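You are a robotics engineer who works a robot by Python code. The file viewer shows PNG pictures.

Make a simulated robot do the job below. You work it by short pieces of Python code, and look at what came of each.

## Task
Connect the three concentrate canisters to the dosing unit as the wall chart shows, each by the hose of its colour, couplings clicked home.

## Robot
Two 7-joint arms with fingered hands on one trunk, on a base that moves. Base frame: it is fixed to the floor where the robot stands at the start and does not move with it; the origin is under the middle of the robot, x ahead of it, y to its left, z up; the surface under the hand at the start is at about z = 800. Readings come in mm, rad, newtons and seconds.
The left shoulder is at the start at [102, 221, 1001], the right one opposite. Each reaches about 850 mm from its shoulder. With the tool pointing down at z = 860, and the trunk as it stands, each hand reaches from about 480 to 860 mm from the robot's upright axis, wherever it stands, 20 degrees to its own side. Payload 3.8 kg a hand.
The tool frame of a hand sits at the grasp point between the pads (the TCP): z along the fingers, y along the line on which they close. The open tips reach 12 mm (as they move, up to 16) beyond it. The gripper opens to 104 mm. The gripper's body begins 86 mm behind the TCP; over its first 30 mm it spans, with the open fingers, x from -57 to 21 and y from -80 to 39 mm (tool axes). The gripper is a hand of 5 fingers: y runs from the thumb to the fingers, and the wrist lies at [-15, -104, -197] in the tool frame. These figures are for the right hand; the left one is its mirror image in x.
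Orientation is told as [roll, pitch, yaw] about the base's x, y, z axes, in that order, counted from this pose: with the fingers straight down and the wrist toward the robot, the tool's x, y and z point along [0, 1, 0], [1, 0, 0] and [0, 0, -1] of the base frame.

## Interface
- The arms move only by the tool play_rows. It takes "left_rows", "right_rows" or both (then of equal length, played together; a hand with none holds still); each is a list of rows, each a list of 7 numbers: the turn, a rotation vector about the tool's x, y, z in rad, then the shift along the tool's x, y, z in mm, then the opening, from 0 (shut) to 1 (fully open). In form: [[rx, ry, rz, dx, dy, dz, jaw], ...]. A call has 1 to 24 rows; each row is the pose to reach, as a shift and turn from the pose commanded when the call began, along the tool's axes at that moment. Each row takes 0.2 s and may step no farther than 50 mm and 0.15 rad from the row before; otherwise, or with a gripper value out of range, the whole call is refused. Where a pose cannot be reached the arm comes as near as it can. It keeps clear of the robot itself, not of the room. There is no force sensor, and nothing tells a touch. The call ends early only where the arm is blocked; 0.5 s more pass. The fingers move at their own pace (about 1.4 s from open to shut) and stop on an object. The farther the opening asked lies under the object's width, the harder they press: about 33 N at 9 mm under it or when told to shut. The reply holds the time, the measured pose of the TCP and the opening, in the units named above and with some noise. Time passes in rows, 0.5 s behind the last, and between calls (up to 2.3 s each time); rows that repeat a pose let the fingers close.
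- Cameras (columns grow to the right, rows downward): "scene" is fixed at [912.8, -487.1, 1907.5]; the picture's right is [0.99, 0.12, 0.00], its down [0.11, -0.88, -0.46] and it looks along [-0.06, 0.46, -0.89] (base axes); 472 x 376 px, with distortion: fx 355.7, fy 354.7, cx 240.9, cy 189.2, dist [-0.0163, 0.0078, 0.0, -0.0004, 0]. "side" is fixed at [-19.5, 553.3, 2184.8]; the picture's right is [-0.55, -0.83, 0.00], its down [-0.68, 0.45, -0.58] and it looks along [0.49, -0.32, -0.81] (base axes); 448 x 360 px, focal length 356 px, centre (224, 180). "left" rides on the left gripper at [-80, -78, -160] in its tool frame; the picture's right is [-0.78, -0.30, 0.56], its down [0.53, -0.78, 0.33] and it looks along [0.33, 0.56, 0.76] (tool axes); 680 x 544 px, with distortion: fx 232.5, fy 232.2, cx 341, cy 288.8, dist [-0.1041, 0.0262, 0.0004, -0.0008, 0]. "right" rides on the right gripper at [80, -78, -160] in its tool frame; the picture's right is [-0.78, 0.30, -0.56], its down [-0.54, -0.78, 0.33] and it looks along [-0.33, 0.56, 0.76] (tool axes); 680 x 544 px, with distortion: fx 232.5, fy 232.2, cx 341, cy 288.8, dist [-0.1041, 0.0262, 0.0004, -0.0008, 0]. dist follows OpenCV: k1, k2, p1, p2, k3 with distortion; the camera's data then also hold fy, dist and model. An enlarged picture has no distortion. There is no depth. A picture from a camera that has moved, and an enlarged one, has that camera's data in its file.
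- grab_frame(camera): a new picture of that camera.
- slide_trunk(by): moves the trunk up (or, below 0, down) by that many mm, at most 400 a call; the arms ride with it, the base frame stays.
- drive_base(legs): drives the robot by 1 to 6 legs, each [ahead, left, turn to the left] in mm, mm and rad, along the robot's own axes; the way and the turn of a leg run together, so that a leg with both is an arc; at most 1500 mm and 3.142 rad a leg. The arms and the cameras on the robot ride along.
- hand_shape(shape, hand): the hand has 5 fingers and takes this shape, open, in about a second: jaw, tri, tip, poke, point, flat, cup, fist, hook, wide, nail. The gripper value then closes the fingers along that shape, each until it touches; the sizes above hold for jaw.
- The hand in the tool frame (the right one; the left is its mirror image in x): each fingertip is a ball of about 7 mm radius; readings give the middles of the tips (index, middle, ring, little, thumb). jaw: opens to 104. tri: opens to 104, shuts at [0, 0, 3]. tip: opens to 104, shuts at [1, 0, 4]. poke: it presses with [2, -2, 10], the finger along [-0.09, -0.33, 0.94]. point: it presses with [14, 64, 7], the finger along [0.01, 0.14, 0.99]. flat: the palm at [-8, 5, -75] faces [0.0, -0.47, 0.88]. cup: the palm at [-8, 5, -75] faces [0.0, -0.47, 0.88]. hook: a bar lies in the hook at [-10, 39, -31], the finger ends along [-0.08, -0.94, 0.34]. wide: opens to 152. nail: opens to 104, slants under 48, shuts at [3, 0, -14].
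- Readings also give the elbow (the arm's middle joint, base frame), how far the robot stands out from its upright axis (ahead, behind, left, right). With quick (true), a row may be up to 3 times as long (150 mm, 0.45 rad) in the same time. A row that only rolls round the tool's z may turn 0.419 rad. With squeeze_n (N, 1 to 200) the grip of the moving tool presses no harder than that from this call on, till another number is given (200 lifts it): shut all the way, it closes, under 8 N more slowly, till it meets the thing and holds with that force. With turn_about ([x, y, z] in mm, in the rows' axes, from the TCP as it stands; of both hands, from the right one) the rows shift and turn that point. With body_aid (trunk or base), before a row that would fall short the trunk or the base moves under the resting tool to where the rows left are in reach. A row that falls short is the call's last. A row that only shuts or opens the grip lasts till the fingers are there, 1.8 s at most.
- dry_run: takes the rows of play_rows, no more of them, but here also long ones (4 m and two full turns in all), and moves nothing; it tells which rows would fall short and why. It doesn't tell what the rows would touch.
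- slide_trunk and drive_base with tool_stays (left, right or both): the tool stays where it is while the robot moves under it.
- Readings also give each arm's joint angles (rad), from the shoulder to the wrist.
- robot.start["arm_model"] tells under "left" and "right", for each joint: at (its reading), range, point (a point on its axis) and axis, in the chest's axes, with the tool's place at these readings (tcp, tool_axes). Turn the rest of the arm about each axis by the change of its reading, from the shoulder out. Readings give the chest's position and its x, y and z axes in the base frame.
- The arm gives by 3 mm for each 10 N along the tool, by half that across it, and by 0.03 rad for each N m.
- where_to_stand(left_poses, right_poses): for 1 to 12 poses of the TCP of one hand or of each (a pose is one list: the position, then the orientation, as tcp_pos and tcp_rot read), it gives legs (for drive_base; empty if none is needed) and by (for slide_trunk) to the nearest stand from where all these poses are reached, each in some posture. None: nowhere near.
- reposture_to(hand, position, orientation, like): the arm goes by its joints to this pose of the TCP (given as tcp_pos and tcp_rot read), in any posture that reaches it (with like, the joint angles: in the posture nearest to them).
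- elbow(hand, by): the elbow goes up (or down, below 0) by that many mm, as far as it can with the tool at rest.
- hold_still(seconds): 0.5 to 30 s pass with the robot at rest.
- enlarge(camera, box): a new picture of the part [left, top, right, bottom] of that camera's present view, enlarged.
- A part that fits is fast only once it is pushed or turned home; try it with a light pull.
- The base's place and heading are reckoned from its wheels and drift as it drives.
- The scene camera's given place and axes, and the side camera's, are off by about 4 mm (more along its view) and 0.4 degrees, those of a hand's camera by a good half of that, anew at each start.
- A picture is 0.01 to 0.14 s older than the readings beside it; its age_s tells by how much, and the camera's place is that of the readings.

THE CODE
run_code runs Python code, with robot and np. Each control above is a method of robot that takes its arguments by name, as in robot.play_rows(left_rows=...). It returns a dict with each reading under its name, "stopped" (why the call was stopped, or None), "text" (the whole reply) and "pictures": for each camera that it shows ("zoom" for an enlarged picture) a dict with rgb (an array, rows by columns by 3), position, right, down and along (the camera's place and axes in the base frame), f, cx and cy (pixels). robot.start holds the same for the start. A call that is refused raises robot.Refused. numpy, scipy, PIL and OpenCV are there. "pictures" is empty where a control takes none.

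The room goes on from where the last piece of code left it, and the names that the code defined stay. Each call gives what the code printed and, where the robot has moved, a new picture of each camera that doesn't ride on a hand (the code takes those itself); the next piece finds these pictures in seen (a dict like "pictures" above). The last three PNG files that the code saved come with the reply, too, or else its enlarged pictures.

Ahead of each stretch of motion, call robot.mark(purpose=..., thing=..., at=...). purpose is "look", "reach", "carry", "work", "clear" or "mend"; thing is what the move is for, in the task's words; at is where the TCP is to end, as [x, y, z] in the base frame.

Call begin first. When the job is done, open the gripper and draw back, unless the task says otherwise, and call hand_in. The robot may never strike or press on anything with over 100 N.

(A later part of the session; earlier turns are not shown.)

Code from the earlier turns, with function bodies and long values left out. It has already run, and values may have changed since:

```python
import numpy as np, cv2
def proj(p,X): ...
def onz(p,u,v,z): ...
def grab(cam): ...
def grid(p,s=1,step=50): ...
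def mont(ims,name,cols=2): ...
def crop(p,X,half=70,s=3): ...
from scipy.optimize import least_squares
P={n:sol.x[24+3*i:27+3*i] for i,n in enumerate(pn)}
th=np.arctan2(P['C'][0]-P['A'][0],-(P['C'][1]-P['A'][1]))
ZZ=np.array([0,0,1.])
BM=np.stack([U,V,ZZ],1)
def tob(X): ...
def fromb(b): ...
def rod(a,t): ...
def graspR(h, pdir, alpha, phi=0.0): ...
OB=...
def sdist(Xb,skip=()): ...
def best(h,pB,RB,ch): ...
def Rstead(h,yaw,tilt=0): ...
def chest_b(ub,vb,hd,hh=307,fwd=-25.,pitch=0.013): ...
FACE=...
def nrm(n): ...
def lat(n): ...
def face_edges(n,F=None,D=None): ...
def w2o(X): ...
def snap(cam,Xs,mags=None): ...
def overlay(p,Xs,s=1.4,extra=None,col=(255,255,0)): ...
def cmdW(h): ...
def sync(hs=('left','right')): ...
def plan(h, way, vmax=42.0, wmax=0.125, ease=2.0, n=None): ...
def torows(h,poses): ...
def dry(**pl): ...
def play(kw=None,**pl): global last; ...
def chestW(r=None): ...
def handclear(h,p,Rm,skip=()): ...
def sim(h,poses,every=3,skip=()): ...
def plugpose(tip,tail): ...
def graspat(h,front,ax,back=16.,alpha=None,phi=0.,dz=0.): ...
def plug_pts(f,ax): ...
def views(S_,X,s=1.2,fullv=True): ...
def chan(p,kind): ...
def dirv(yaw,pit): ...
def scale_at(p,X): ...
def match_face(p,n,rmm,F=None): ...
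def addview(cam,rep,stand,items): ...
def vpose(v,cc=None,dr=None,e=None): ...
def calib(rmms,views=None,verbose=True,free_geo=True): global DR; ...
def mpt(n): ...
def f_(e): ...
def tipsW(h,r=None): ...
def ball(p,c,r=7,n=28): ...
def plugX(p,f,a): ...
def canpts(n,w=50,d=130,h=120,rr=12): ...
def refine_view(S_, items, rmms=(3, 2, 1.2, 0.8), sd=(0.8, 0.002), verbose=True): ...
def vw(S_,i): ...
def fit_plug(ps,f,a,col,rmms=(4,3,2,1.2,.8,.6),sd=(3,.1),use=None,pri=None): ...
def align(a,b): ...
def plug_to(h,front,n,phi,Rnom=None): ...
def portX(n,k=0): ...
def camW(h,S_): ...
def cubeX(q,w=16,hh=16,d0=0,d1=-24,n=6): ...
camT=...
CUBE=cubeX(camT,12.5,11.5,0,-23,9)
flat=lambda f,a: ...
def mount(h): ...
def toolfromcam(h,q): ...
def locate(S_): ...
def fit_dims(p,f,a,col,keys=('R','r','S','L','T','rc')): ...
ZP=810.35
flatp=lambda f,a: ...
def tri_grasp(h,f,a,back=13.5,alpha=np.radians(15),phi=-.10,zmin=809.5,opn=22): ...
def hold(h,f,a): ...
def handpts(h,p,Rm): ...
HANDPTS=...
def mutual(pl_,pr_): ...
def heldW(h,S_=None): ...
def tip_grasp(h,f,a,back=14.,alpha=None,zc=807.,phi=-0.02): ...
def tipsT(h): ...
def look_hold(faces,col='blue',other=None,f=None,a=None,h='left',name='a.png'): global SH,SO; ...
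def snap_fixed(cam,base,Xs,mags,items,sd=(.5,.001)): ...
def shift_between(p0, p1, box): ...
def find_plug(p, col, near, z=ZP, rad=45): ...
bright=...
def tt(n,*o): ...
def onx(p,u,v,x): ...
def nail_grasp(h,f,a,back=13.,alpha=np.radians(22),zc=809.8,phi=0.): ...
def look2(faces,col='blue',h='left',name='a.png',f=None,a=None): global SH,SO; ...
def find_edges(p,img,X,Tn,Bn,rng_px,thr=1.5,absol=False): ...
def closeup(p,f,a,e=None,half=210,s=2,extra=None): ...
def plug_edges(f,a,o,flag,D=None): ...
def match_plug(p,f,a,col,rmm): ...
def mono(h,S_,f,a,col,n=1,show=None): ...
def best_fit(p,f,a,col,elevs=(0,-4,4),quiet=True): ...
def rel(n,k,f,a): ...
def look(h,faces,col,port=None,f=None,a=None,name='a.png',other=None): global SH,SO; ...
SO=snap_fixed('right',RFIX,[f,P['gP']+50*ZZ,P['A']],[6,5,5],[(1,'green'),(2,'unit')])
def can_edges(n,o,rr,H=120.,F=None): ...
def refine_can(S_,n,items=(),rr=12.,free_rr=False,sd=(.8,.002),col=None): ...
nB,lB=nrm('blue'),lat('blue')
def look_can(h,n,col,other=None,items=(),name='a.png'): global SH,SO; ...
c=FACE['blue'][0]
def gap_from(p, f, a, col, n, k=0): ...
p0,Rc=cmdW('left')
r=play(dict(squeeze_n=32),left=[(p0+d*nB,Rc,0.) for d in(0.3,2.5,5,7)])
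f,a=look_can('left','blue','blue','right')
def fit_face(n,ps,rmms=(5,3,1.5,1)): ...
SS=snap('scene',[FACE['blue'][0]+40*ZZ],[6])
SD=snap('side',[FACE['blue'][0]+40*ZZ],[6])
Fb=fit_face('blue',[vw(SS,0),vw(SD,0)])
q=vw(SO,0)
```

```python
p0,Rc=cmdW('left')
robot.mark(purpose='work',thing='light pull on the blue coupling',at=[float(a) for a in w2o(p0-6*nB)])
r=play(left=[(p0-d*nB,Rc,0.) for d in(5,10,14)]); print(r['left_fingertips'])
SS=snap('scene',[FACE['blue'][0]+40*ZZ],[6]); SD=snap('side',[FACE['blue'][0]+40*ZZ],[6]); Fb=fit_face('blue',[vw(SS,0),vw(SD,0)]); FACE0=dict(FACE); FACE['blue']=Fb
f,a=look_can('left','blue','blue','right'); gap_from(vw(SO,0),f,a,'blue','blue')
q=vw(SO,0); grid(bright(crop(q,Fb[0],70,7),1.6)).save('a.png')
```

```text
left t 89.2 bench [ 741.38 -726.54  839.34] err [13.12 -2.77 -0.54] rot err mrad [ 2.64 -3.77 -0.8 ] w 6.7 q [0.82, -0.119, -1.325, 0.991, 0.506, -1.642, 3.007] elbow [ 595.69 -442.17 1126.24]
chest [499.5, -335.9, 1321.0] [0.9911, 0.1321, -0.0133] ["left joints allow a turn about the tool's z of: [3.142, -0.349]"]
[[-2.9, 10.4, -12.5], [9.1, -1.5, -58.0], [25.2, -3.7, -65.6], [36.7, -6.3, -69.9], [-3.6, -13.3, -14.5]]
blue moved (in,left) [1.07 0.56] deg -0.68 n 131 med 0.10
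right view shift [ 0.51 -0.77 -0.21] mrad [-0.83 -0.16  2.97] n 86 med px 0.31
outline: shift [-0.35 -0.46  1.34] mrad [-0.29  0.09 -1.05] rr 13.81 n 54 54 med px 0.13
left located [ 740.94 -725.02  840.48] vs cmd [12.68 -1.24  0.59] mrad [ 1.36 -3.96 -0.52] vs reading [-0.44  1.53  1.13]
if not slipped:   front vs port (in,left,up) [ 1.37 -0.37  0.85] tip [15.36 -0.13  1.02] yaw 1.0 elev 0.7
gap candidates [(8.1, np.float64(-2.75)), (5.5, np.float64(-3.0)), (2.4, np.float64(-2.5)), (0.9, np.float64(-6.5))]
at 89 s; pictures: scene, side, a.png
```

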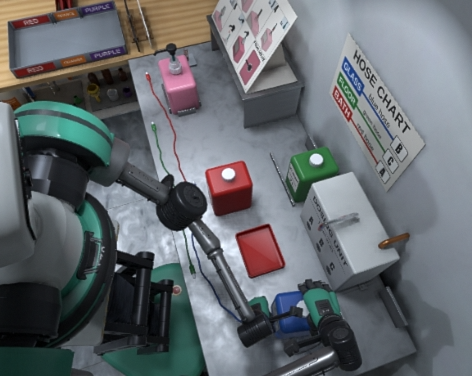

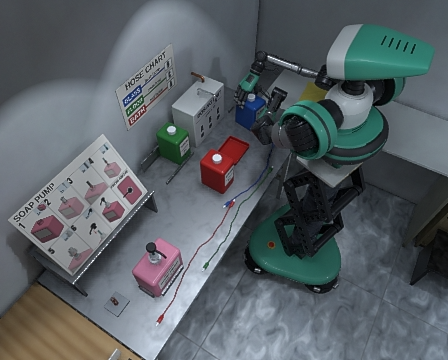

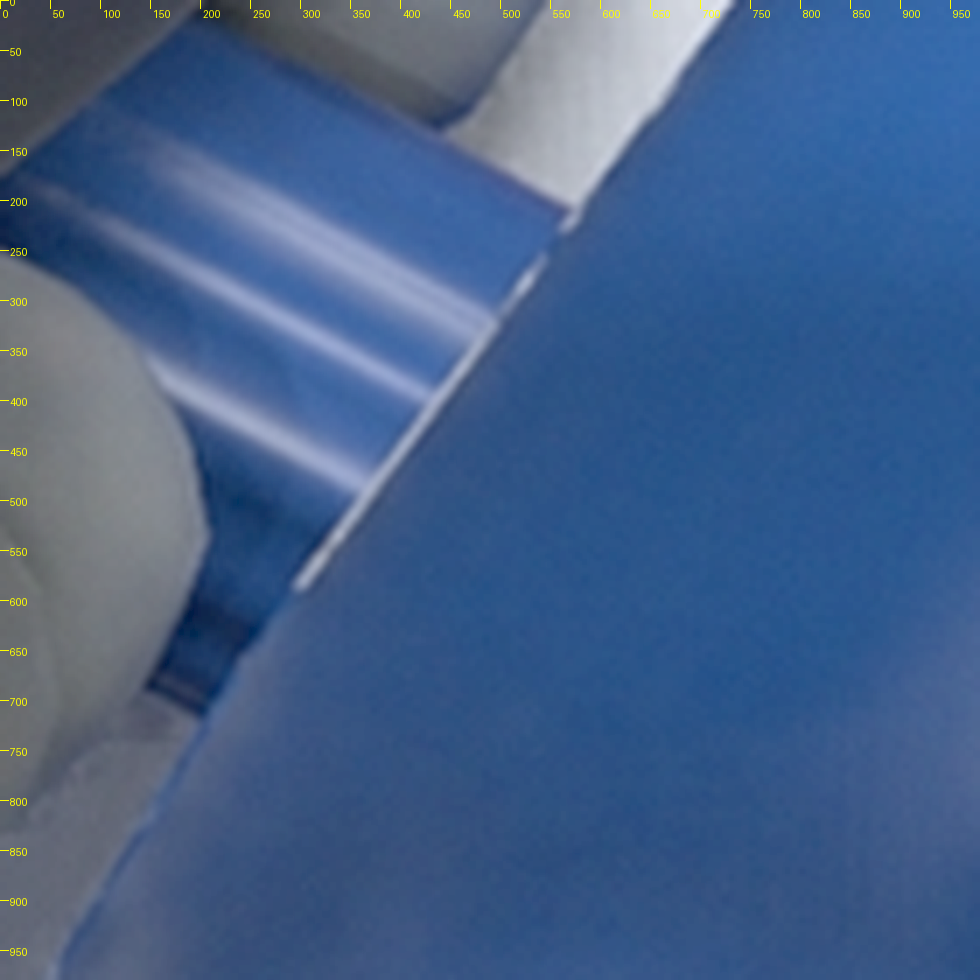

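```python
import inspect
import dis, io
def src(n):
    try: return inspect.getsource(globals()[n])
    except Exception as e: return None
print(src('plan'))
print(plan.__code__.co_filename)
import linecache
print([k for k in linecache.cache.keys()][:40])
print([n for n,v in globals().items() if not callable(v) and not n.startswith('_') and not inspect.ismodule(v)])
```

```text
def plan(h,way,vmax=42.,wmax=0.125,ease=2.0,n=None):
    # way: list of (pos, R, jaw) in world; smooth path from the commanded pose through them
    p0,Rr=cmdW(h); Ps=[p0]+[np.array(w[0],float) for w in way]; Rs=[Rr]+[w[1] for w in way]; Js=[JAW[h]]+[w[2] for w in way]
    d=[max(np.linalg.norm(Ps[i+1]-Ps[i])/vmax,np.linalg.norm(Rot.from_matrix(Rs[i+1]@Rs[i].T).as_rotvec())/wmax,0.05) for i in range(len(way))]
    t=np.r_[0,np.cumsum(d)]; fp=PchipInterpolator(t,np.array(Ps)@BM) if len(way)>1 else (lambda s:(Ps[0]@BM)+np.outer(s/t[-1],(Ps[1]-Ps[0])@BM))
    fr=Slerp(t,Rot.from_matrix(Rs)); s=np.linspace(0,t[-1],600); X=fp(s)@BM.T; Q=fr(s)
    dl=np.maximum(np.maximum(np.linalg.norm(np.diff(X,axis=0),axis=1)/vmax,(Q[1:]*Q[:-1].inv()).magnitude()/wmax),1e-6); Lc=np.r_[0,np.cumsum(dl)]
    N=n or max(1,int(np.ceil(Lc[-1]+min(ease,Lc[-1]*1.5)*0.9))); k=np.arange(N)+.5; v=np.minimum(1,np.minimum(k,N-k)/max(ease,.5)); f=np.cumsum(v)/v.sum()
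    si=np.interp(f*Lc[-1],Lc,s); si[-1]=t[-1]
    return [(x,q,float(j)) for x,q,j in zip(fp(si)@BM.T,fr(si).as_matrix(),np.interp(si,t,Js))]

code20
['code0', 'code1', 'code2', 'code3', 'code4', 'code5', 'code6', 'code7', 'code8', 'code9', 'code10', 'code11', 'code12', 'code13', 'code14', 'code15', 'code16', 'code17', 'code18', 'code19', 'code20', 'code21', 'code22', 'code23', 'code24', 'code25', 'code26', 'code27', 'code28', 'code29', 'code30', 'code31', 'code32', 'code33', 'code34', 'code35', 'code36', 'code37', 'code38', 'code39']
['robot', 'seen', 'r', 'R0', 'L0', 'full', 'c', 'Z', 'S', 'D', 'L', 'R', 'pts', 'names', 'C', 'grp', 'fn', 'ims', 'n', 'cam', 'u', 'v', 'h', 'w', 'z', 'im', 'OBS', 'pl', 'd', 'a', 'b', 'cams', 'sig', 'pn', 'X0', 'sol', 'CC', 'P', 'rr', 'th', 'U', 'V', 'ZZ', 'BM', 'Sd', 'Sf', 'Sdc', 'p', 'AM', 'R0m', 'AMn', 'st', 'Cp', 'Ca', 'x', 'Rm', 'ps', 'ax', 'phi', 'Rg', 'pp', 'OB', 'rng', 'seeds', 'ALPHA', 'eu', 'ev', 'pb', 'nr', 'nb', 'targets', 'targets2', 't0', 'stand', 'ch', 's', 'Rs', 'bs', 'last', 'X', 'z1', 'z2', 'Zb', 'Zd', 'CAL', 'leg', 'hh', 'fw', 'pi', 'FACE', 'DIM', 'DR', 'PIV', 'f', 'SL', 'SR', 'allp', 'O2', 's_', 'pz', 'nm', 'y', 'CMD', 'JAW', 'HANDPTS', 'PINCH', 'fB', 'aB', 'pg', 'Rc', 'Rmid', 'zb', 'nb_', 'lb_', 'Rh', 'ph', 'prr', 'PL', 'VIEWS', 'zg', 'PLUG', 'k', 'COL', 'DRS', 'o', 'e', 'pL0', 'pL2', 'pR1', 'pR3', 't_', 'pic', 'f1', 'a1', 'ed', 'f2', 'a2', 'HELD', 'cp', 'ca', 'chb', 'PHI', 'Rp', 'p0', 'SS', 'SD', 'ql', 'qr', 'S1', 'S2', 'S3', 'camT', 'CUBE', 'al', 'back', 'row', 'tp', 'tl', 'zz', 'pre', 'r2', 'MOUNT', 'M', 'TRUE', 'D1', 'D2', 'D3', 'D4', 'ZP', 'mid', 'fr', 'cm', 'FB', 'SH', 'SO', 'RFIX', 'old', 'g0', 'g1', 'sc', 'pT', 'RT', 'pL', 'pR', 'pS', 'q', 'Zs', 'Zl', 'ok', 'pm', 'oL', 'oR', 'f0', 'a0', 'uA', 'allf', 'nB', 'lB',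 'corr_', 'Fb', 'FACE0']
at 89 s; pictures: none, as the robot has not moved
```

```python
ims=[grid(grab(c),s) for c,s in (('scene',1.6),('side',1.6),('left',1.1),('right',1.1))]
mont(ims,'a.png')
print(HANDPTS); print(camT); print(CUBE.min(0),CUBE.max(0)); print(P.keys())
```

```text
[((8.5, 12, 4), 7), ((-8.5, 12, 4), 7), ((0, -15, 3), 7.5), ((8, 28, -22), 10), ((-9, 28, -22), 10), ((0, -28, -22), 11), ((-28, 14, -26), 9), ((-44, 8, -36), 9), ((3, 20, -62), 20), ((-38, 18, -68), 20), ((0, -35, -60), 20), ((-15, -10, -85), 36), ((-15, -45, -118), 34), ((83.6, -84, -168.5), 17), ((50, -80, -165), 8)]
{'position': array([  80.,  -78., -160.]), 'right': array([-0.78,  0.3 , -0.56]), 'down': array([-0.54, -0.78,  0.33]), 'along': array([-0.33,  0.56,  0.76])}
[  64.04 -103.6  -188.28] [ 103.55  -65.28 -149.2 ]
dict_keys(['A', 'B', 'C', 'bBL', 'bBR', 'bC', 'bP', 'bTL', 'bTR', 'bluetail1', 'bluetail2', 'bluetip1', 'bluetip2', 'gBL', 'gBR', 'gC', 'gP', 'gTL', 'gTR', 'greentail1', 'greentail2', 'greentip1', 'greentip2', 'rBL', 'rBR', 'rC', 'rP', 'rTL', 'rTR', 'redtail1', 'redtail2', 'redtip1', 'redtip2', 'uL', 'uR'])
at 89 s; pictures: a.png
```

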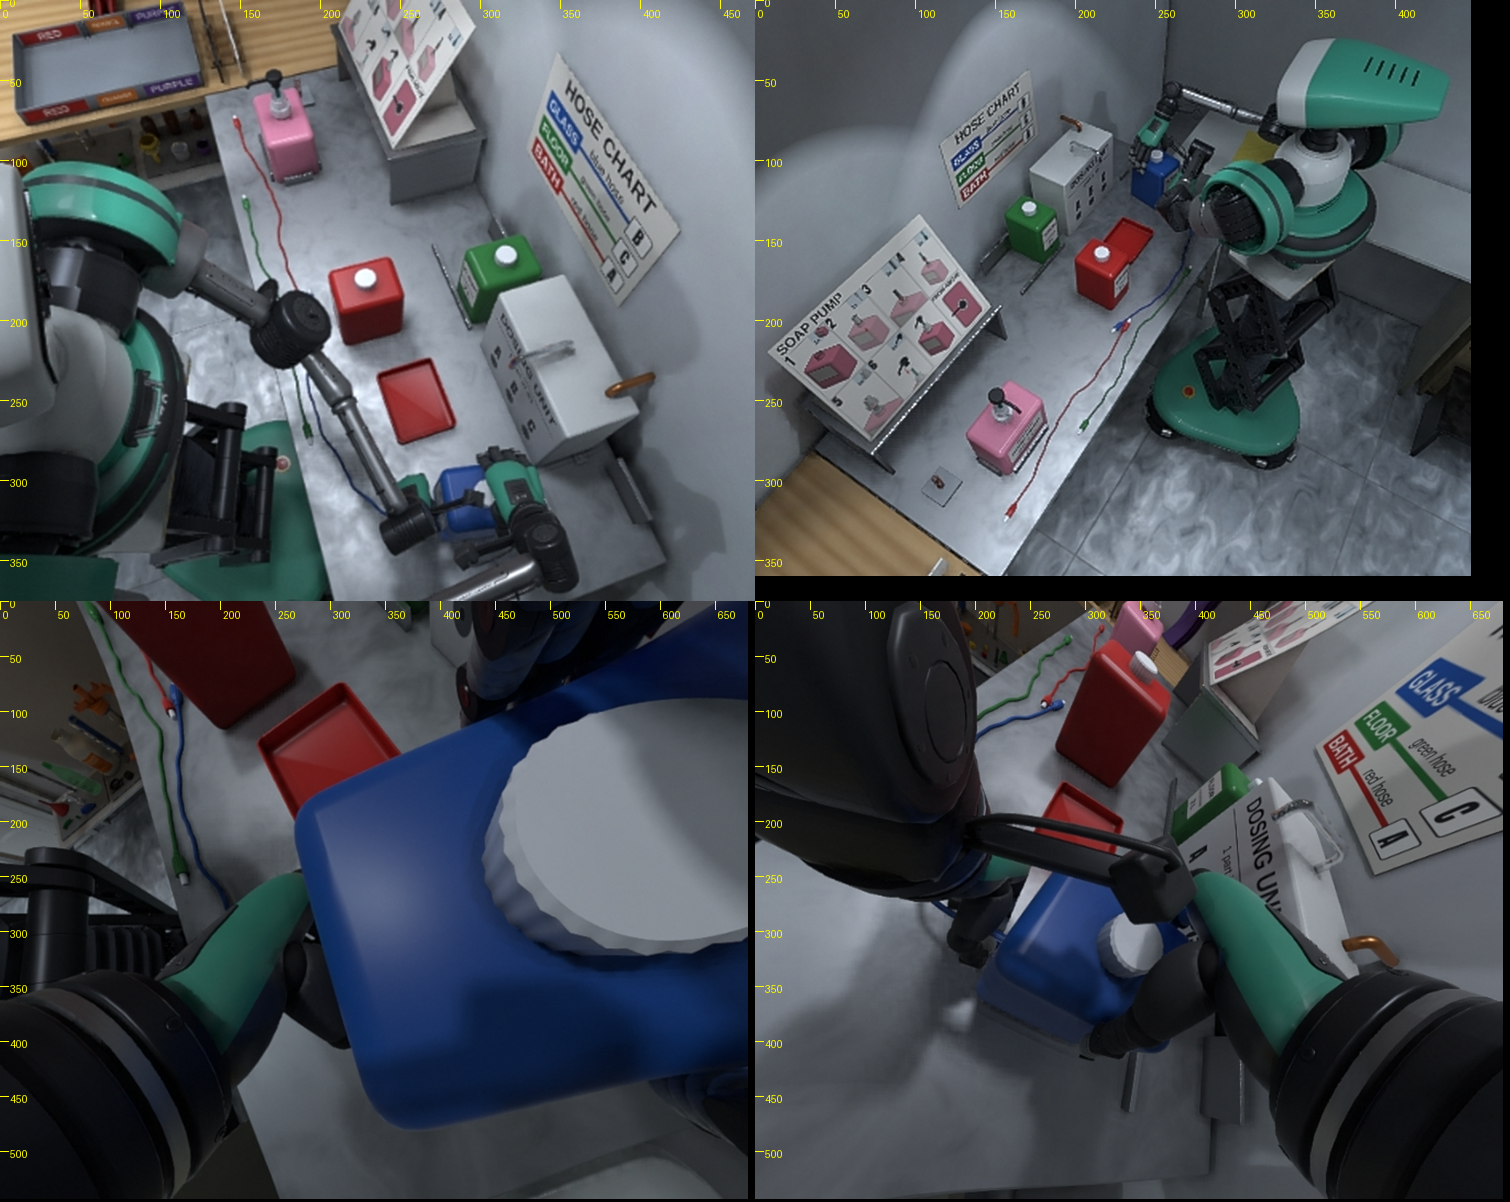

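```python
Xb=fromb([660,-215,810])
SLb=snap('left',[Xb,fromb([580,-520,810])],[6,5]); SRb=snap('right',[Xb,FACE['green'][0]+50*ZZ,P['A']],[6,5,5]); SDb=snap('side',[Xb],[6]); SSb=snap('scene',[Xb],[6])
mont([grid(bright(vw(SLb,0),1.4),1.1),grid(bright(vw(SRb,0),1.4),1.1),grid(bright(vw(SDb,0),1.2),1.6),grid(bright(vw(SLb,1),1.4),1.1)],'a.png')
```

```text
at 89 s; pictures: a.png
```

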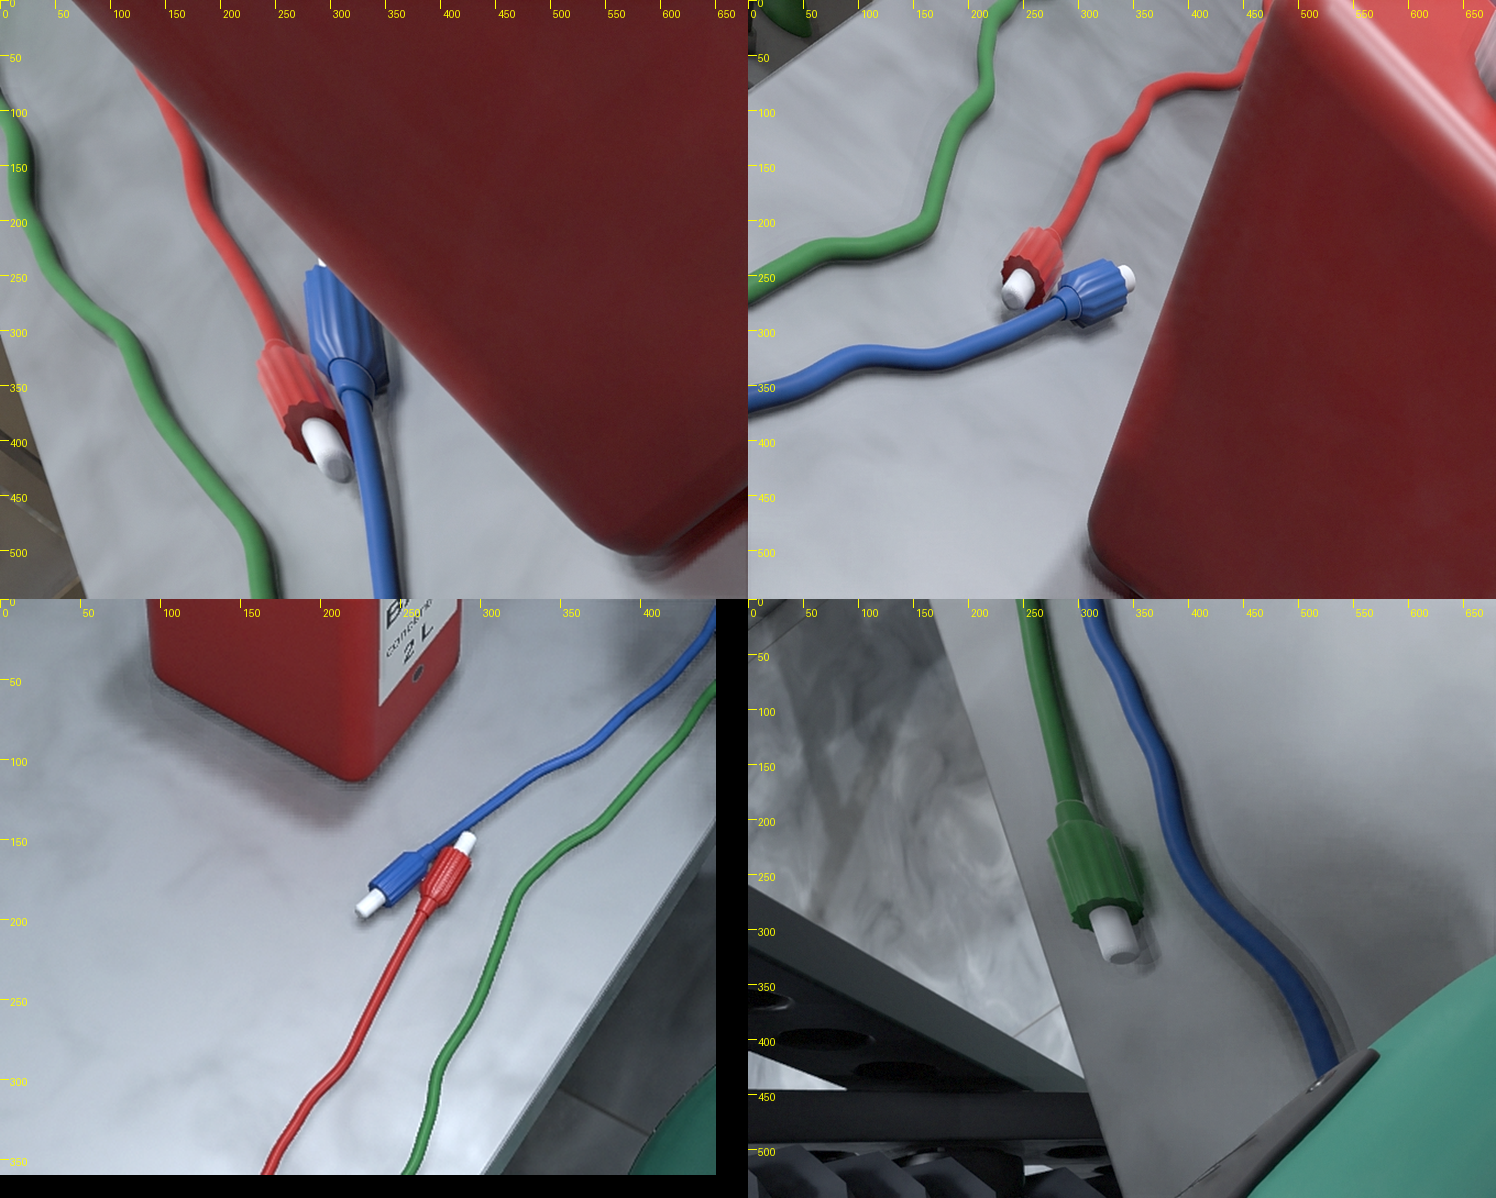

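```python
refine_view(SRb,[(1,'green'),(2,'unit')])
pS=vw(SDb,0)
def lying(p,tip,tail,s=1.,oy=0,ox=0):
    tp=onz(p,(tip[0]-ox)/s,(tip[1]-oy)/s,ZP); tl=onz(p,(tail[0]-ox)/s,(tail[1]-oy)/s,ZP); a=(tp-tl)/np.linalg.norm(tp-tl); return tp-13*a,a
def fitlying(ps,f,a,col,rmms=(4,3,2,1.2,.8,.6)):
    f,a,ed=fit_plug(ps,f,a,col,pri=flatp,rmms=rmms); f[2]=ZP; a[2]=0; a/=np.linalg.norm(a); print('   ',col,'front',tob(f),'yaw %.1f'%np.degrees((np.arctan2(a[1],a[0])-th+np.pi)%(2*np.pi)-np.pi)); return f,a
LY={}
f,a=lying(pS,(360,914),(428,853),1.6,599); LY['blueL']=fitlying([pS,vw(SRb,0)],f,a,'blue')
f,a=lying(pS,(470,834),(424,914),1.6,599); LY['redR']=fitlying([pS,vw(SRb,0)],f,a,'red')
f,a=lying(vw(SLb,1),(1125,955),(1073,805),1.1,599,748); LY['greenR']=fitlying([vw(SLb,1)],f,a,'green')
X=np.vstack([plugX(pS,*LY['blueL']),plugX(pS,*LY['redR'])]); q=vw(SRb,0)
mont([overlay(crop(pS,LY['blueL'][0],70,5),X,1),overlay(crop(q,LY['blueL'][0],116,3),np.vstack([plugX(q,*LY['blueL']),plugX(q,*LY['redR'])]),1)],'a.png')
```

```text
right view shift [ 0.32  0.31 -0.13] mrad [-1.08  0.36  0.41] n 85 med px 0.09
plug fit n [72, 51] med 0.29 sd [0.18 0.27 0.16 0.46 0.34]
    blue front [ 651.01 -216.26  810.35] yaw 76.7
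plug fit n [71, 64] med 0.27 sd [0.17 0.26 0.16 0.38 0.35]
    red front [ 630.5  -252.45  810.35] yaw -87.3
plug fit n [63] med 0.05 sd [0.42 0.19 0.3  0.41 0.28]
    green front [ 570.33 -516.61  810.35] yaw -90.0
at 89 s; pictures: a.png
```

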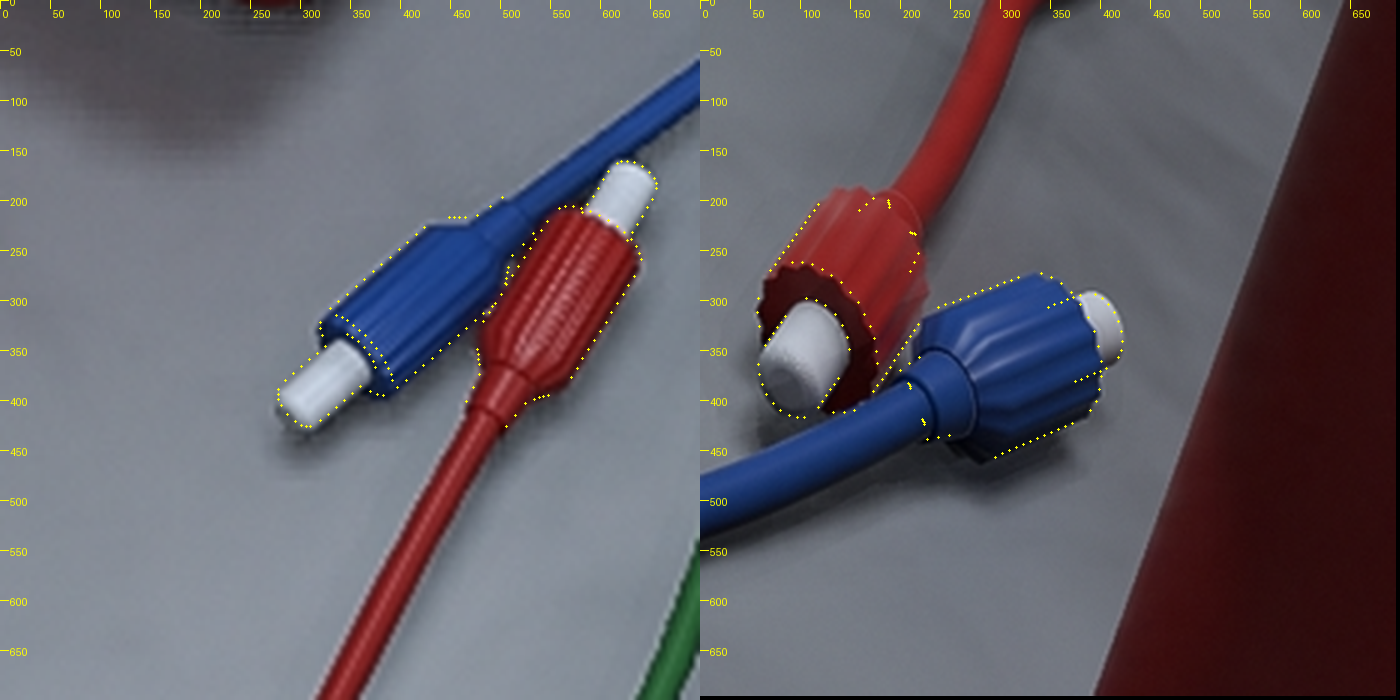

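```python
def hand_at(h,front,n,alpha,phi,back=12.):
    s=1 if h=='right' else -1; Rg=graspR(h,n,alpha,phi); return front-back*n-Rg@np.array([2.*s,-.5,-14.4]),Rg
def cubeclear(h,p,Rm):
    s=np.array([1 if h=='right' else -1,1,1]); d,w=sdist(tob(p+(CUBE*s)@Rm.T)); i=d.argmin(); return d[i],w[i]
OB['unit']=([1026.7,-571.5,917],[70,135,115],0); print(OB['spout'])
nU,lU=nrm('unit'),lat('unit')
for h,k,gap in(('right',0,0),('right',0,10),('right',-1,0),('left',1,0)):
    print(h,k,'gap',gap,' phi:',[-.2,0,.1,.2,.3,.4,.5,.6,.7,.8,.9,1.0])
    for al in(16,19,22,25,28,31,34,37):
        print('  ',al,[ '%3d%s'%(lambda c:(round(c[0]),c[1][0]))(cubeclear(h,*hand_at(h,FACE['unit'][0]+k*75*lU-gap*nU,nU,np.radians(al),ph))) for ph in(-.2,0,.1,.2,.3,.4,.5,.6,.7,.8,.9,1.0)])
SU=snap('right',[fromb([940,-571,1050])],[4]); SUs=snap('scene',[fromb([940,-571,1030])],[6]); SUd=snap('side',[fromb([940,-571,1030])],[6])
def boxX(n):
    c,hs,y=OB[n]; X=[]
    for i in range(3):
        for a_ in(-1,1):
            for b_ in(-1,1):
                for t in np.linspace(-1,1,15): X.append(np.roll([t,a_,b_],i))
    return (np.array(X)*hs@rod(ZZ,y).T+c)@BM.T
X=np.vstack([boxX('unit'),boxX('spout')])
mont([overlay(vw(SU,0),X,1.1),overlay(vw(SUs,0),X,1.55),overlay(vw(SUd,0),X,1.6),grid(bright(crop(vw(SO,0),FACE['blue'][0]-20*nrm('blue')+20*ZZ,270,1),1.8),1.1)],'a.png')
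```

```text
([970, -572, 1055], [56, 7, 25], 0)
right 0 gap 0  phi: [-0.2, 0, 0.1, 0.2, 0.3, 0.4, 0.5, 0.6, 0.7, 0.8, 0.9, 1.0]
   16 ['-32u', '-27u', '-19u', '-13u', ' -8u', ' -7s', ' -7s', ' -4u', ' -8u', '-14u', '-22u', '-31u']
   19 ['-30u', '-23u', '-17u', '-11u', ' -6u', ' -7s', ' -7s', ' -2u', ' -7u', '-13u', '-21u', '-29u']
   22 ['-22u', '-17u', '-14u', ' -9u', ' -4u', ' -7s', ' -7s', ' -1u', ' -5u', '-12u', '-19u', '-22u']
   25 ['-13u', '-12u', ' -9u', ' -6u', ' -3u', ' -7s', ' -7s', '  0u', ' -4u', '-10u', '-13u', '-13u']
   28 [' -4u', ' -4u', ' -3u', ' -1u', '  1u', ' -7s', ' -7s', '  1u', ' -3u', ' -4u', ' -4u', ' -4u']
   31 ['  5u', '  5u', '  5u', '  5u', '  6s', ' -7s', ' -7s', '  5u', '  5u', '  5u', '  5u', '  5u']
   34 [' 14u', ' 14u', ' 14u', ' 14u', '  6s', ' -7s', ' -7s', '  5s', ' 14u', ' 14u', ' 14u', ' 14u']
   37 [' 23u', ' 23u', ' 23u', ' 23u', '  8s', ' -6s', ' -7s', '  5s', ' 23u', ' 23u', ' 23u', ' 23u']
right 0 gap 10  phi: [-0.2, 0, 0.1, 0.2, 0.3, 0.4, 0.5, 0.6, 0.7, 0.8, 0.9, 1.0]
   16 ['-29u', '-23u', '-19u', '-13u', ' -8u', ' -7s', ' -7s', ' -4u', ' -8u', '-14u', '-22u', '-29u']
   19 ['-21u', '-17u', '-14u', '-11u', ' -6u', ' -7s', ' -7s', ' -2u', ' -7u', '-13u', '-20u', '-21u']
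   22 ['-12u', '-12u', ' -8u', ' -6u', ' -4u', ' -7s', ' -7s', ' -1u', ' -5u', '-11u', '-12u', '-12u']
   25 [' -3u', ' -3u', ' -3u', ' -1u', '  1u', ' -7s', ' -7s', '  0u', ' -3u', ' -3u', ' -3u', ' -3u']
   28 ['  6u', '  6u', '  6u', '  6u', '  6s', ' -7s', ' -7s', '  5s', '  6u', '  6u', '  6u', '  6u']
   31 [' 15u', ' 15u', ' 15u', ' 15u', '  6s', ' -7s', ' -7s', '  5s', ' 15u', ' 15u', ' 15u', ' 15u']
   34 [' 24u', ' 24u', ' 24u', ' 24u', '  8s', ' -7s', ' -7s', '  5s', ' 23s', ' 24u', ' 24u', ' 24u']
   37 [' 33u', ' 33u', ' 33u', ' 28s', ' 10s', ' -6s', ' -4s', '  5s', ' 23s', ' 33u', ' 33u', ' 33u']
right -1 gap 0  phi: [-0.2, 0, 0.1, 0.2, 0.3, 0.4, 0.5, 0.6, 0.7, 0.8, 0.9, 1.0]
   16 ['-37u', '-27u', '-19u', '-13u', ' -8u', ' -4u', ' -3u', ' -4u', ' -8u', '-10u', '  1u', ' 18u']
   19 ['-30u', '-23u', '-17u', '-11u', ' -6u', ' -3u', ' -1u', ' -2u', ' -7u', ' -9u', '  3u', ' 19u']
   22 ['-22u', '-17u', '-14u', ' -9u', ' -4u', ' -1u', '  0u', ' -1u', ' -5u', ' -8u', '  4u', ' 21u']
   25 ['-13u', '-12u', ' -9u', ' -6u', ' -3u', '  0u', '  1u', '  0u', ' -4u', ' -7u', '  5u', ' 21u']
   28 [' -4u', ' -7s', ' -7s', ' -1u', '  1u', '  2u', '  3u', '  1u', ' -3u', '  0u', '  6u', ' 22u']
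   31 ['  5u', ' -7s', ' -7s', '  0s', '  7u', '  7u', '  7u', '  5u', '  5u', '  8u', ' 13u', ' 25u']
   34 [' 14u', ' -3s', ' -7s', '  0s', ' 15u', ' 15u', ' 15u', ' 14u', ' 14u', ' 16u', ' 20u', ' 30u']
   37 [' 23u', ' -1s', ' -7s', '  0s', ' 19s', ' 23u', ' 23u', ' 23u', ' 23u', ' 24u', ' 28u', ' 35u']
left 1 gap 0  phi: [-0.2, 0, 0.1, 0.2, 0.3, 0.4, 0.5, 0.6, 0.7, 0.8, 0.9, 1.0]
   16 ['-37u', '-27u', '-19u', '-13u', ' -8u', ' -4u', ' -3u', ' -4u', ' -8u', '-10u', '  5u', ' 21u']
   19 ['-30u', '-23u', '-17u', '-11u', ' -6u', ' -3u', ' -1u', ' -2u', ' -7u', ' -8u', '  6u', ' 22u']
   22 ['-22u', '-17u', '-14u', ' -9u', ' -4u', ' -1u', '  0u', ' -1u', ' -5u', ' -7u', '  7u', ' 24u']
   25 ['-13u', '-12u', ' -9u', ' -6u', ' -3u', '  0u', '  1u', '  0u', ' -4u', ' -6u', '  8u', ' 25u']
   28 [' -4u', ' -6s', ' -7s', ' -1u', '  1u', '  2u', '  3u', '  1u', ' -3u', '  1u', '  9u', ' 25u']
   31 ['  5u', ' -6s', ' -6s', '  4s', '  7u', '  7u', '  7u', '  5u', '  5u', '  9u', ' 15u', ' 28u']
   34 [' 14u', ' -5s', ' -6s', '  4s', ' 15u', ' 15u', ' 15u', ' 14u', ' 14u', ' 17u', ' 22u', ' 32u']
   37 [' 23u', ' -4s', ' -6s', '  4s', ' 23u', ' 23u', ' 23u', ' 23u', ' 23u', ' 25u', ' 29u', ' 37u']
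at 89 s; pictures: a.png
```

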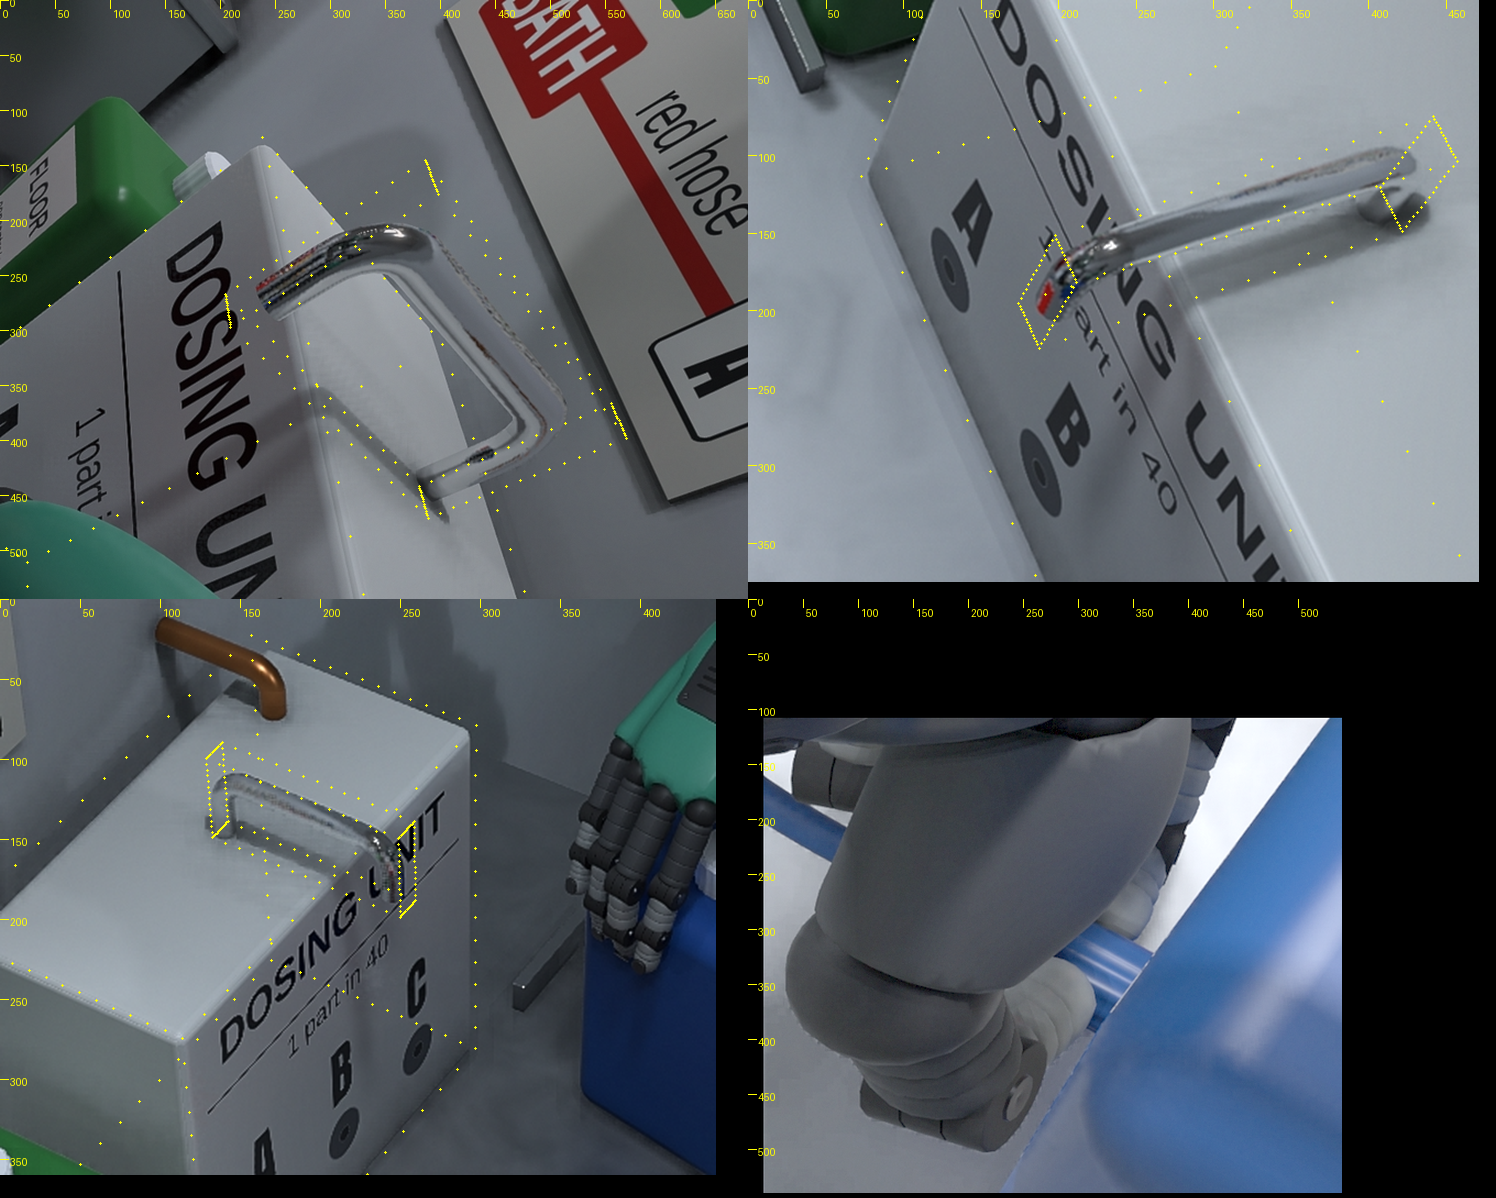

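```python
import time
rad=np.radians
def bp(pr): return tob(pr[0]),BM.T@pr[1]
def yawdir(d): return dirv(th+rad(d),0)
def port(n,k=0): return FACE[n][0]+k*75*lat(n)
TG={}
TG['rPickB']=('right',nail_grasp('right',*LY['blueL'],15,rad(27)))
for ph in(0.,.2,.75): TG['rB%.2f'%ph]=('right',hand_at('right',port('unit',0)+6*nU,nU,rad(33),ph))
TG['lPickG']=('left',nail_grasp('left',*LY['greenR'],15,rad(24)))
for ph in(0.,.3): TG['lG%.1f'%ph]=('left',hand_at('left',port('green')+6*nU,nrm('green'),rad(20),ph))
TG['rPickG']=('right',nail_grasp('right',fromb([600,-85,ZP]),yawdir(100),15,rad(27)))
for ph in(.4,.8): TG['rC%.1f'%ph]=('right',hand_at('right',port('unit',-1)+6*nU,nU,rad(33),ph))
TG['lPickR']=('left',nail_grasp('left',fromb([618,-252,ZP]),yawdir(-90),15,rad(27)))
for ph in(-.25,.4): TG['lA%.1f'%ph]=('left',hand_at('left',port('unit',1)+6*nU,nU,rad(33),ph))
for ph in(.3,.7): TG['rRed%.1f'%ph]=('right',hand_at('right',port('red')+6*nU,nrm('red'),rad(20),ph))
TG['lSteady']=('left',(FACE['red'][0]+78*nrm('red')+98*ZZ,Rstead('left',FACE['red'][1]-np.pi/2)))
print(list(TG))
def table(u_,v_,hd,hh=307,keys=None):
    ch=chest_b(u_,v_,hd,hh); out=[]
    for k,(h,pr) in TG.items():
        if keys and k not in keys: continue
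        b=best(h,*bp(pr),ch); out.append('%s:%s'%(k,'--' if b is None else '%.1f'%b[0]))
    print((u_,v_,hd,hh),' '.join(out))
t0=time.time(); table(335,-523,-.303); print(time.time()-t0)
table(350,-380,0); table(350,-380,0,220); table(350,-380,.25); table(350,-300,0); table(350,-450,.25)
```

```text
['rPickB', 'rB0.00', 'rB0.20', 'rB0.75', 'lPickG', 'lG0.0', 'lG0.3', 'rPickG', 'rC0.4', 'rC0.8', 'lPickR', 'lA-0.2', 'lA0.4', 'rRed0.3', 'rRed0.7', 'lSteady']
(335, -523, -0.303, 307) rPickB:-- rB0.00:-- rB0.20:-- rB0.75:-- lPickG:1.5 lG0.0:1.3 lG0.3:1.3 rPickG:-- rC0.4:-- rC0.8:-- lPickR:1.2 lA-0.2:-- lA0.4:1.5 rRed0.3:-- rRed0.7:-- lSteady:2.2
1.2675914764404297
(350, -380, 0, 307) rPickB:1.9 rB0.00:1.2 rB0.20:1.7 rB0.75:1.3 lPickG:2.4 lG0.0:-- lG0.3:-- rPickG:0.8 rC0.4:1.3 rC0.8:-0.7 lPickR:1.7 lA-0.2:-- lA0.4:-- rRed0.3:0.7 rRed0.7:1.2 lSteady:2.7
(350, -380, 0, 220) rPickB:2.0 rB0.00:1.6 rB0.20:1.7 rB0.75:1.3 lPickG:1.6 lG0.0:-0.8 lG0.3:1.1 rPickG:1.0 rC0.4:1.3 rC0.8:-0.7 lPickR:0.7 lA-0.2:-- lA0.4:-- rRed0.3:0.2 rRed0.7:0.8 lSteady:2.3
(350, -380, 0.25, 307) rPickB:2.3 rB0.00:2.0 rB0.20:2.0 rB0.75:1.3 lPickG:2.1 lG0.0:-- lG0.3:-- rPickG:1.3 rC0.4:1.3 rC0.8:-0.7 lPickR:2.1 lA-0.2:-- lA0.4:-- rRed0.3:0.7 rRed0.7:1.2 lSteady:2.8
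(350, -300, 0, 307) rPickB:2.6 rB0.00:1.6 rB0.20:1.9 rB0.75:1.3 lPickG:1.5 lG0.0:-- lG0.3:-- rPickG:1.8 rC0.4:1.3 rC0.8:-0.7 lPickR:1.8 lA-0.2:-- lA0.4:-- rRed0.3:1.0 rRed0.7:1.3 lSteady:3.0
(350, -450, 0.25, 307) rPickB:1.6 rB0.00:1.7 rB0.20:1.8 rB0.75:1.3 lPickG:2.2 lG0.0:-- lG0.3:-- rPickG:0.4 rC0.4:1.3 rC0.8:-0.7 lPickR:2.2 lA-0.2:-- lA0.4:-- rRed0.3:0.5 rRed0.7:0.8 lSteady:3.2
at 89 s; pictures: none, as the robot has not moved
```

```python
keys=['rPickB','rB0.00','rB0.20','rB0.75','lPickG','lG0.0','lG0.3','rPickG','rC0.4','lPickR','lA0.4','rRed0.7','lSteady']
for u_ in(350,385):
  for v_ in(-330,-390,-450):
    for hd in(-.3,-.15,0):
      for hh in(200,260):
        table(u_,v_,hd,hh,keys)
```

```text
(350, -330, -0.3, 200) rPickB:2.0 rB0.00:1.3 rB0.20:1.6 rB0.75:1.3 lPickG:1.6 lG0.0:0.7 lG0.3:0.9 rPickG:1.1 rC0.4:1.3 lPickR:0.2 lA0.4:0.4 rRed0.7:0.8 lSteady:1.5
(350, -330, -0.3, 260) rPickB:2.0 rB0.00:0.3 rB0.20:0.8 rB0.75:1.0 lPickG:2.2 lG0.0:0.5 lG0.3:1.2 rPickG:1.1 rC0.4:1.0 lPickR:0.9 lA0.4:-- rRed0.7:1.3 lSteady:1.7
(350, -330, -0.15, 200) rPickB:1.9 rB0.00:1.8 rB0.20:1.9 rB0.75:1.3 lPickG:1.8 lG0.0:0.2 lG0.3:1.1 rPickG:1.3 rC0.4:1.3 lPickR:0.3 lA0.4:-- rRed0.7:0.8 lSteady:1.9
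(350, -330, -0.15, 260) rPickB:2.2 rB0.00:1.4 rB0.20:1.7 rB0.75:1.3 lPickG:2.2 lG0.0:-- lG0.3:0.9 rPickG:1.3 rC0.4:1.3 lPickR:1.0 lA0.4:-- rRed0.7:1.3 lSteady:2.1
(350, -330, 0, 200) rPickB:1.7 rB0.00:1.7 rB0.20:1.8 rB0.75:1.3 lPickG:1.9 lG0.0:-- lG0.3:0.5 rPickG:1.6 rC0.4:1.3 lPickR:0.5 lA0.4:-- rRed0.7:0.8 lSteady:2.4
(350, -330, 0, 260) rPickB:2.3 rB0.00:2.0 rB0.20:2.0 rB0.75:1.3 lPickG:2.0 lG0.0:-- lG0.3:-- rPickG:1.5 rC0.4:1.3 lPickR:1.2 lA0.4:-- rRed0.7:1.3 lSteady:2.6
(350, -390, -0.3, 200) rPickB:1.4 rB0.00:0.9 rB0.20:1.3 rB0.75:1.3 lPickG:1.0 lG0.0:0.7 lG0.3:1.0 rPickG:0.4 rC0.4:1.3 lPickR:0.2 lA0.4:0.1 rRed0.7:0.7 lSteady:1.4
(350, -390, -0.3, 260) rPickB:1.3 rB0.00:-0.5 rB0.20:0.5 rB0.75:1.1 lPickG:1.7 lG0.0:0.9 lG0.3:1.2 rPickG:0.4 rC0.4:1.1 lPickR:0.9 lA0.4:0.8 rRed0.7:1.0 lSteady:1.6
(350, -390, -0.15, 200) rPickB:1.6 rB0.00:1.5 rB0.20:1.7 rB0.75:1.3 lPickG:1.2 lG0.0:1.0 lG0.3:1.1 rPickG:0.6 rC0.4:1.3 lPickR:0.3 lA0.4:0.5 rRed0.7:0.7 lSteady:1.8
(350, -390, -0.15, 260) rPickB:1.6 rB0.00:1.0 rB0.20:1.5 rB0.75:1.3 lPickG:1.8 lG0.0:0.6 lG0.3:1.3 rPickG:0.6 rC0.4:1.3 lPickR:1.0 lA0.4:-0.4 rRed0.7:1.1 lSteady:2.0
(350, -390, 0, 200) rPickB:1.9 rB0.00:1.4 rB0.20:1.6 rB0.75:1.3 lPickG:1.3 lG0.0:0.3 lG0.3:1.3 rPickG:0.9 rC0.4:1.3 lPickR:0.5 lA0.4:-- rRed0.7:0.7 lSteady:2.3
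(350, -390, 0, 260) rPickB:1.9 rB0.00:1.8 rB0.20:2.0 rB0.75:1.3 lPickG:1.9 lG0.0:-- lG0.3:0.7 rPickG:0.8 rC0.4:1.3 lPickR:1.2 lA0.4:-- rRed0.7:1.2 lSteady:2.5
(350, -450, -0.3, 200) rPickB:0.7 rB0.00:0.1 rB0.20:0.8 rB0.75:1.3 lPickG:0.6 lG0.0:0.7 lG0.3:1.1 rPickG:-- rC0.4:1.3 lPickR:0.4 lA0.4:0.5 rRed0.7:0.5 lSteady:1.4
(350, -450, -0.3, 260) rPickB:0.7 rB0.00:-- rB0.20:-0.5 rB0.75:1.0 lPickG:1.2 lG0.0:1.0 lG0.3:1.3 rPickG:-- rC0.4:1.0 lPickR:0.4 lA0.4:0.8 rRed0.7:0.6 lSteady:1.6
(350, -450, -0.15, 200) rPickB:0.9 rB0.00:1.2 rB0.20:1.4 rB0.75:1.3 lPickG:0.7 lG0.0:1.0 lG0.3:1.2 rPickG:-- rC0.4:1.3 lPickR:0.5 lA0.4:0.4 rRed0.7:0.7 lSteady:1.8
(350, -450, -0.15, 260) rPickB:0.9 rB0.00:0.3 rB0.20:1.0 rB0.75:1.3 lPickG:1.3 lG0.0:1.2 lG0.3:1.3 rPickG:-- rC0.4:1.3 lPickR:1.1 lA0.4:0.9 rRed0.7:0.7 lSteady:2.0
(350, -450, 0, 200) rPickB:1.2 rB0.00:1.3 rB0.20:1.4 rB0.75:1.3 lPickG:0.9 lG0.0:1.3 lG0.3:1.3 rPickG:0.2 rC0.4:1.3 lPickR:0.6 lA0.4:0.7 rRed0.7:0.6 lSteady:2.3
(350, -450, 0, 260) rPickB:1.2 rB0.00:1.3 rB0.20:1.6 rB0.75:1.3 lPickG:1.5 lG0.0:0.4 lG0.3:1.3 rPickG:0.0 rC0.4:1.3 lPickR:1.3 lA0.4:0.1 rRed0.7:0.8 lSteady:2.4
(385, -330, -0.3, 200) rPickB:1.8 rB0.00:1.7 rB0.20:1.9 rB0.75:1.3 lPickG:1.6 lG0.0:0.4 lG0.3:0.7 rPickG:1.2 rC0.4:1.3 lPickR:0.0 lA0.4:-0.4 rRed0.7:0.8 lSteady:1.1
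(385, -330, -0.3, 260) rPickB:2.1 rB0.00:1.5 rB0.20:1.8 rB0.75:1.3 lPickG:2.2 lG0.0:0.7 lG0.3:1.0 rPickG:1.2 rC0.4:1.3 lPickR:0.8 lA0.4:0.4 rRed0.7:1.3 lSteady:1.3
(385, -330, -0.15, 200) rPickB:1.7 rB0.00:1.6 rB0.20:1.7 rB0.75:1.3 lPickG:1.7 lG0.0:0.7 lG0.3:0.9 rPickG:1.4 rC0.4:1.3 lPickR:0.1 lA0.4:0.1 rRed0.7:0.8 lSteady:1.5
(385, -330, -0.15, 260) rPickB:2.3 rB0.00:1.9 rB0.20:2.0 rB0.75:1.3 lPickG:2.1 lG0.0:0.4 lG0.3:1.2 rPickG:1.4 rC0.4:1.3 lPickR:0.8 lA0.4:-- rRed0.7:1.3 lSteady:1.7
(385, -330, 0, 200) rPickB:1.5 rB0.00:1.6 rB0.20:1.6 rB0.75:1.3 lPickG:1.8 lG0.0:0.1 lG0.3:1.1 rPickG:1.6 rC0.4:1.3 lPickR:0.3 lA0.4:-- rRed0.7:0.8 lSteady:1.9
(385, -330, 0, 260) rPickB:2.1 rB0.00:1.9 rB0.20:2.0 rB0.75:1.3 lPickG:2.0 lG0.0:-- lG0.3:0.8 rPickG:1.6 rC0.4:1.3 lPickR:1.0 lA0.4:-- rRed0.7:1.3 lSteady:2.1
(385, -390, -0.3, 200) rPickB:1.5 rB0.00:1.4 rB0.20:1.6 rB0.75:1.3 lPickG:1.0 lG0.0:0.4 lG0.3:0.7 rPickG:0.5 rC0.4:1.3 lPickR:0.1 lA0.4:-0.1 rRed0.7:0.7 lSteady:0.9
(385, -390, -0.3, 260) rPickB:1.5 rB0.00:1.1 rB0.20:1.4 rB0.75:1.3 lPickG:1.6 lG0.0:0.7 lG0.3:1.0 rPickG:0.5 rC0.4:1.3 lPickR:0.8 lA0.4:0.3 rRed0.7:1.1 lSteady:1.1
(385, -390, -0.15, 200) rPickB:1.7 rB0.00:1.4 rB0.20:1.5 rB0.75:1.3 lPickG:1.1 lG0.0:0.7 lG0.3:0.9 rPickG:0.7 rC0.4:1.3 lPickR:0.2 lA0.4:-0.1 rRed0.7:0.7 lSteady:1.3
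(385, -390, -0.15, 260) rPickB:1.7 rB0.00:1.6 rB0.20:1.8 rB0.75:1.3 lPickG:1.7 lG0.0:0.9 lG0.3:1.2 rPickG:0.7 rC0.4:1.3 lPickR:0.9 lA0.4:0.6 rRed0.7:1.2 lSteady:1.5
(385, -390, 0, 200) rPickB:1.9 rB0.00:1.4 rB0.20:1.5 rB0.75:1.3 lPickG:1.2 lG0.0:1.0 lG0.3:1.1 rPickG:0.9 rC0.4:1.3 lPickR:0.3 lA0.4:0.4 rRed0.7:0.7 lSteady:1.8
(385, -390, 0, 260) rPickB:1.9 rB0.00:1.6 rB0.20:1.8 rB0.75:1.3 lPickG:1.8 lG0.0:0.6 lG0.3:1.3 rPickG:0.9 rC0.4:1.3 lPickR:1.0 lA0.4:-- rRed0.7:1.2 lSteady:2.0
(385, -450, -0.3, 200) rPickB:0.8 rB0.00:0.9 rB0.20:1.2 rB0.75:1.3 lPickG:0.6 lG0.0:0.5 lG0.3:0.9 rPickG:-- rC0.4:1.3 lPickR:0.3 lA0.4:0.5 rRed0.7:0.6 lSteady:0.9
(385, -450, -0.3, 260) rPickB:0.8 rB0.00:0.4 rB0.20:1.0 rB0.75:1.3 lPickG:1.2 lG0.0:0.7 lG0.3:1.1 rPickG:-- rC0.4:1.3 lPickR:0.4 lA0.4:0.6 rRed0.7:0.7 lSteady:1.2
(385, -450, -0.15, 200) rPickB:1.0 rB0.00:1.2 rB0.20:1.3 rB0.75:1.3 lPickG:0.6 lG0.0:0.7 lG0.3:1.0 rPickG:-- rC0.4:1.1 lPickR:0.3 lA0.4:0.3 rRed0.7:0.6 lSteady:1.3
(385, -450, -0.15, 260) rPickB:1.0 rB0.00:1.2 rB0.20:1.4 rB0.75:1.3 lPickG:1.3 lG0.0:0.9 lG0.3:1.2 rPickG:-- rC0.4:1.3 lPickR:1.0 lA0.4:0.6 rRed0.7:0.8 lSteady:1.5
(385, -450, 0, 200) rPickB:1.2 rB0.00:1.2 rB0.20:1.3 rB0.75:1.3 lPickG:0.7 lG0.0:1.0 lG0.3:1.2 rPickG:0.2 rC0.4:1.2 lPickR:0.5 lA0.4:0.2 rRed0.7:0.6 lSteady:1.8
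(385, -450, 0, 260) rPickB:1.2 rB0.00:1.4 rB0.20:1.6 rB0.75:1.3 lPickG:1.4 lG0.0:1.2 lG0.3:1.3 rPickG:0.1 rC0.4:1.3 lPickR:1.1 lA0.4:0.7 rRed0.7:0.8 lSteady:2.0
at 89 s; pictures: none, as the robot has not moved
```

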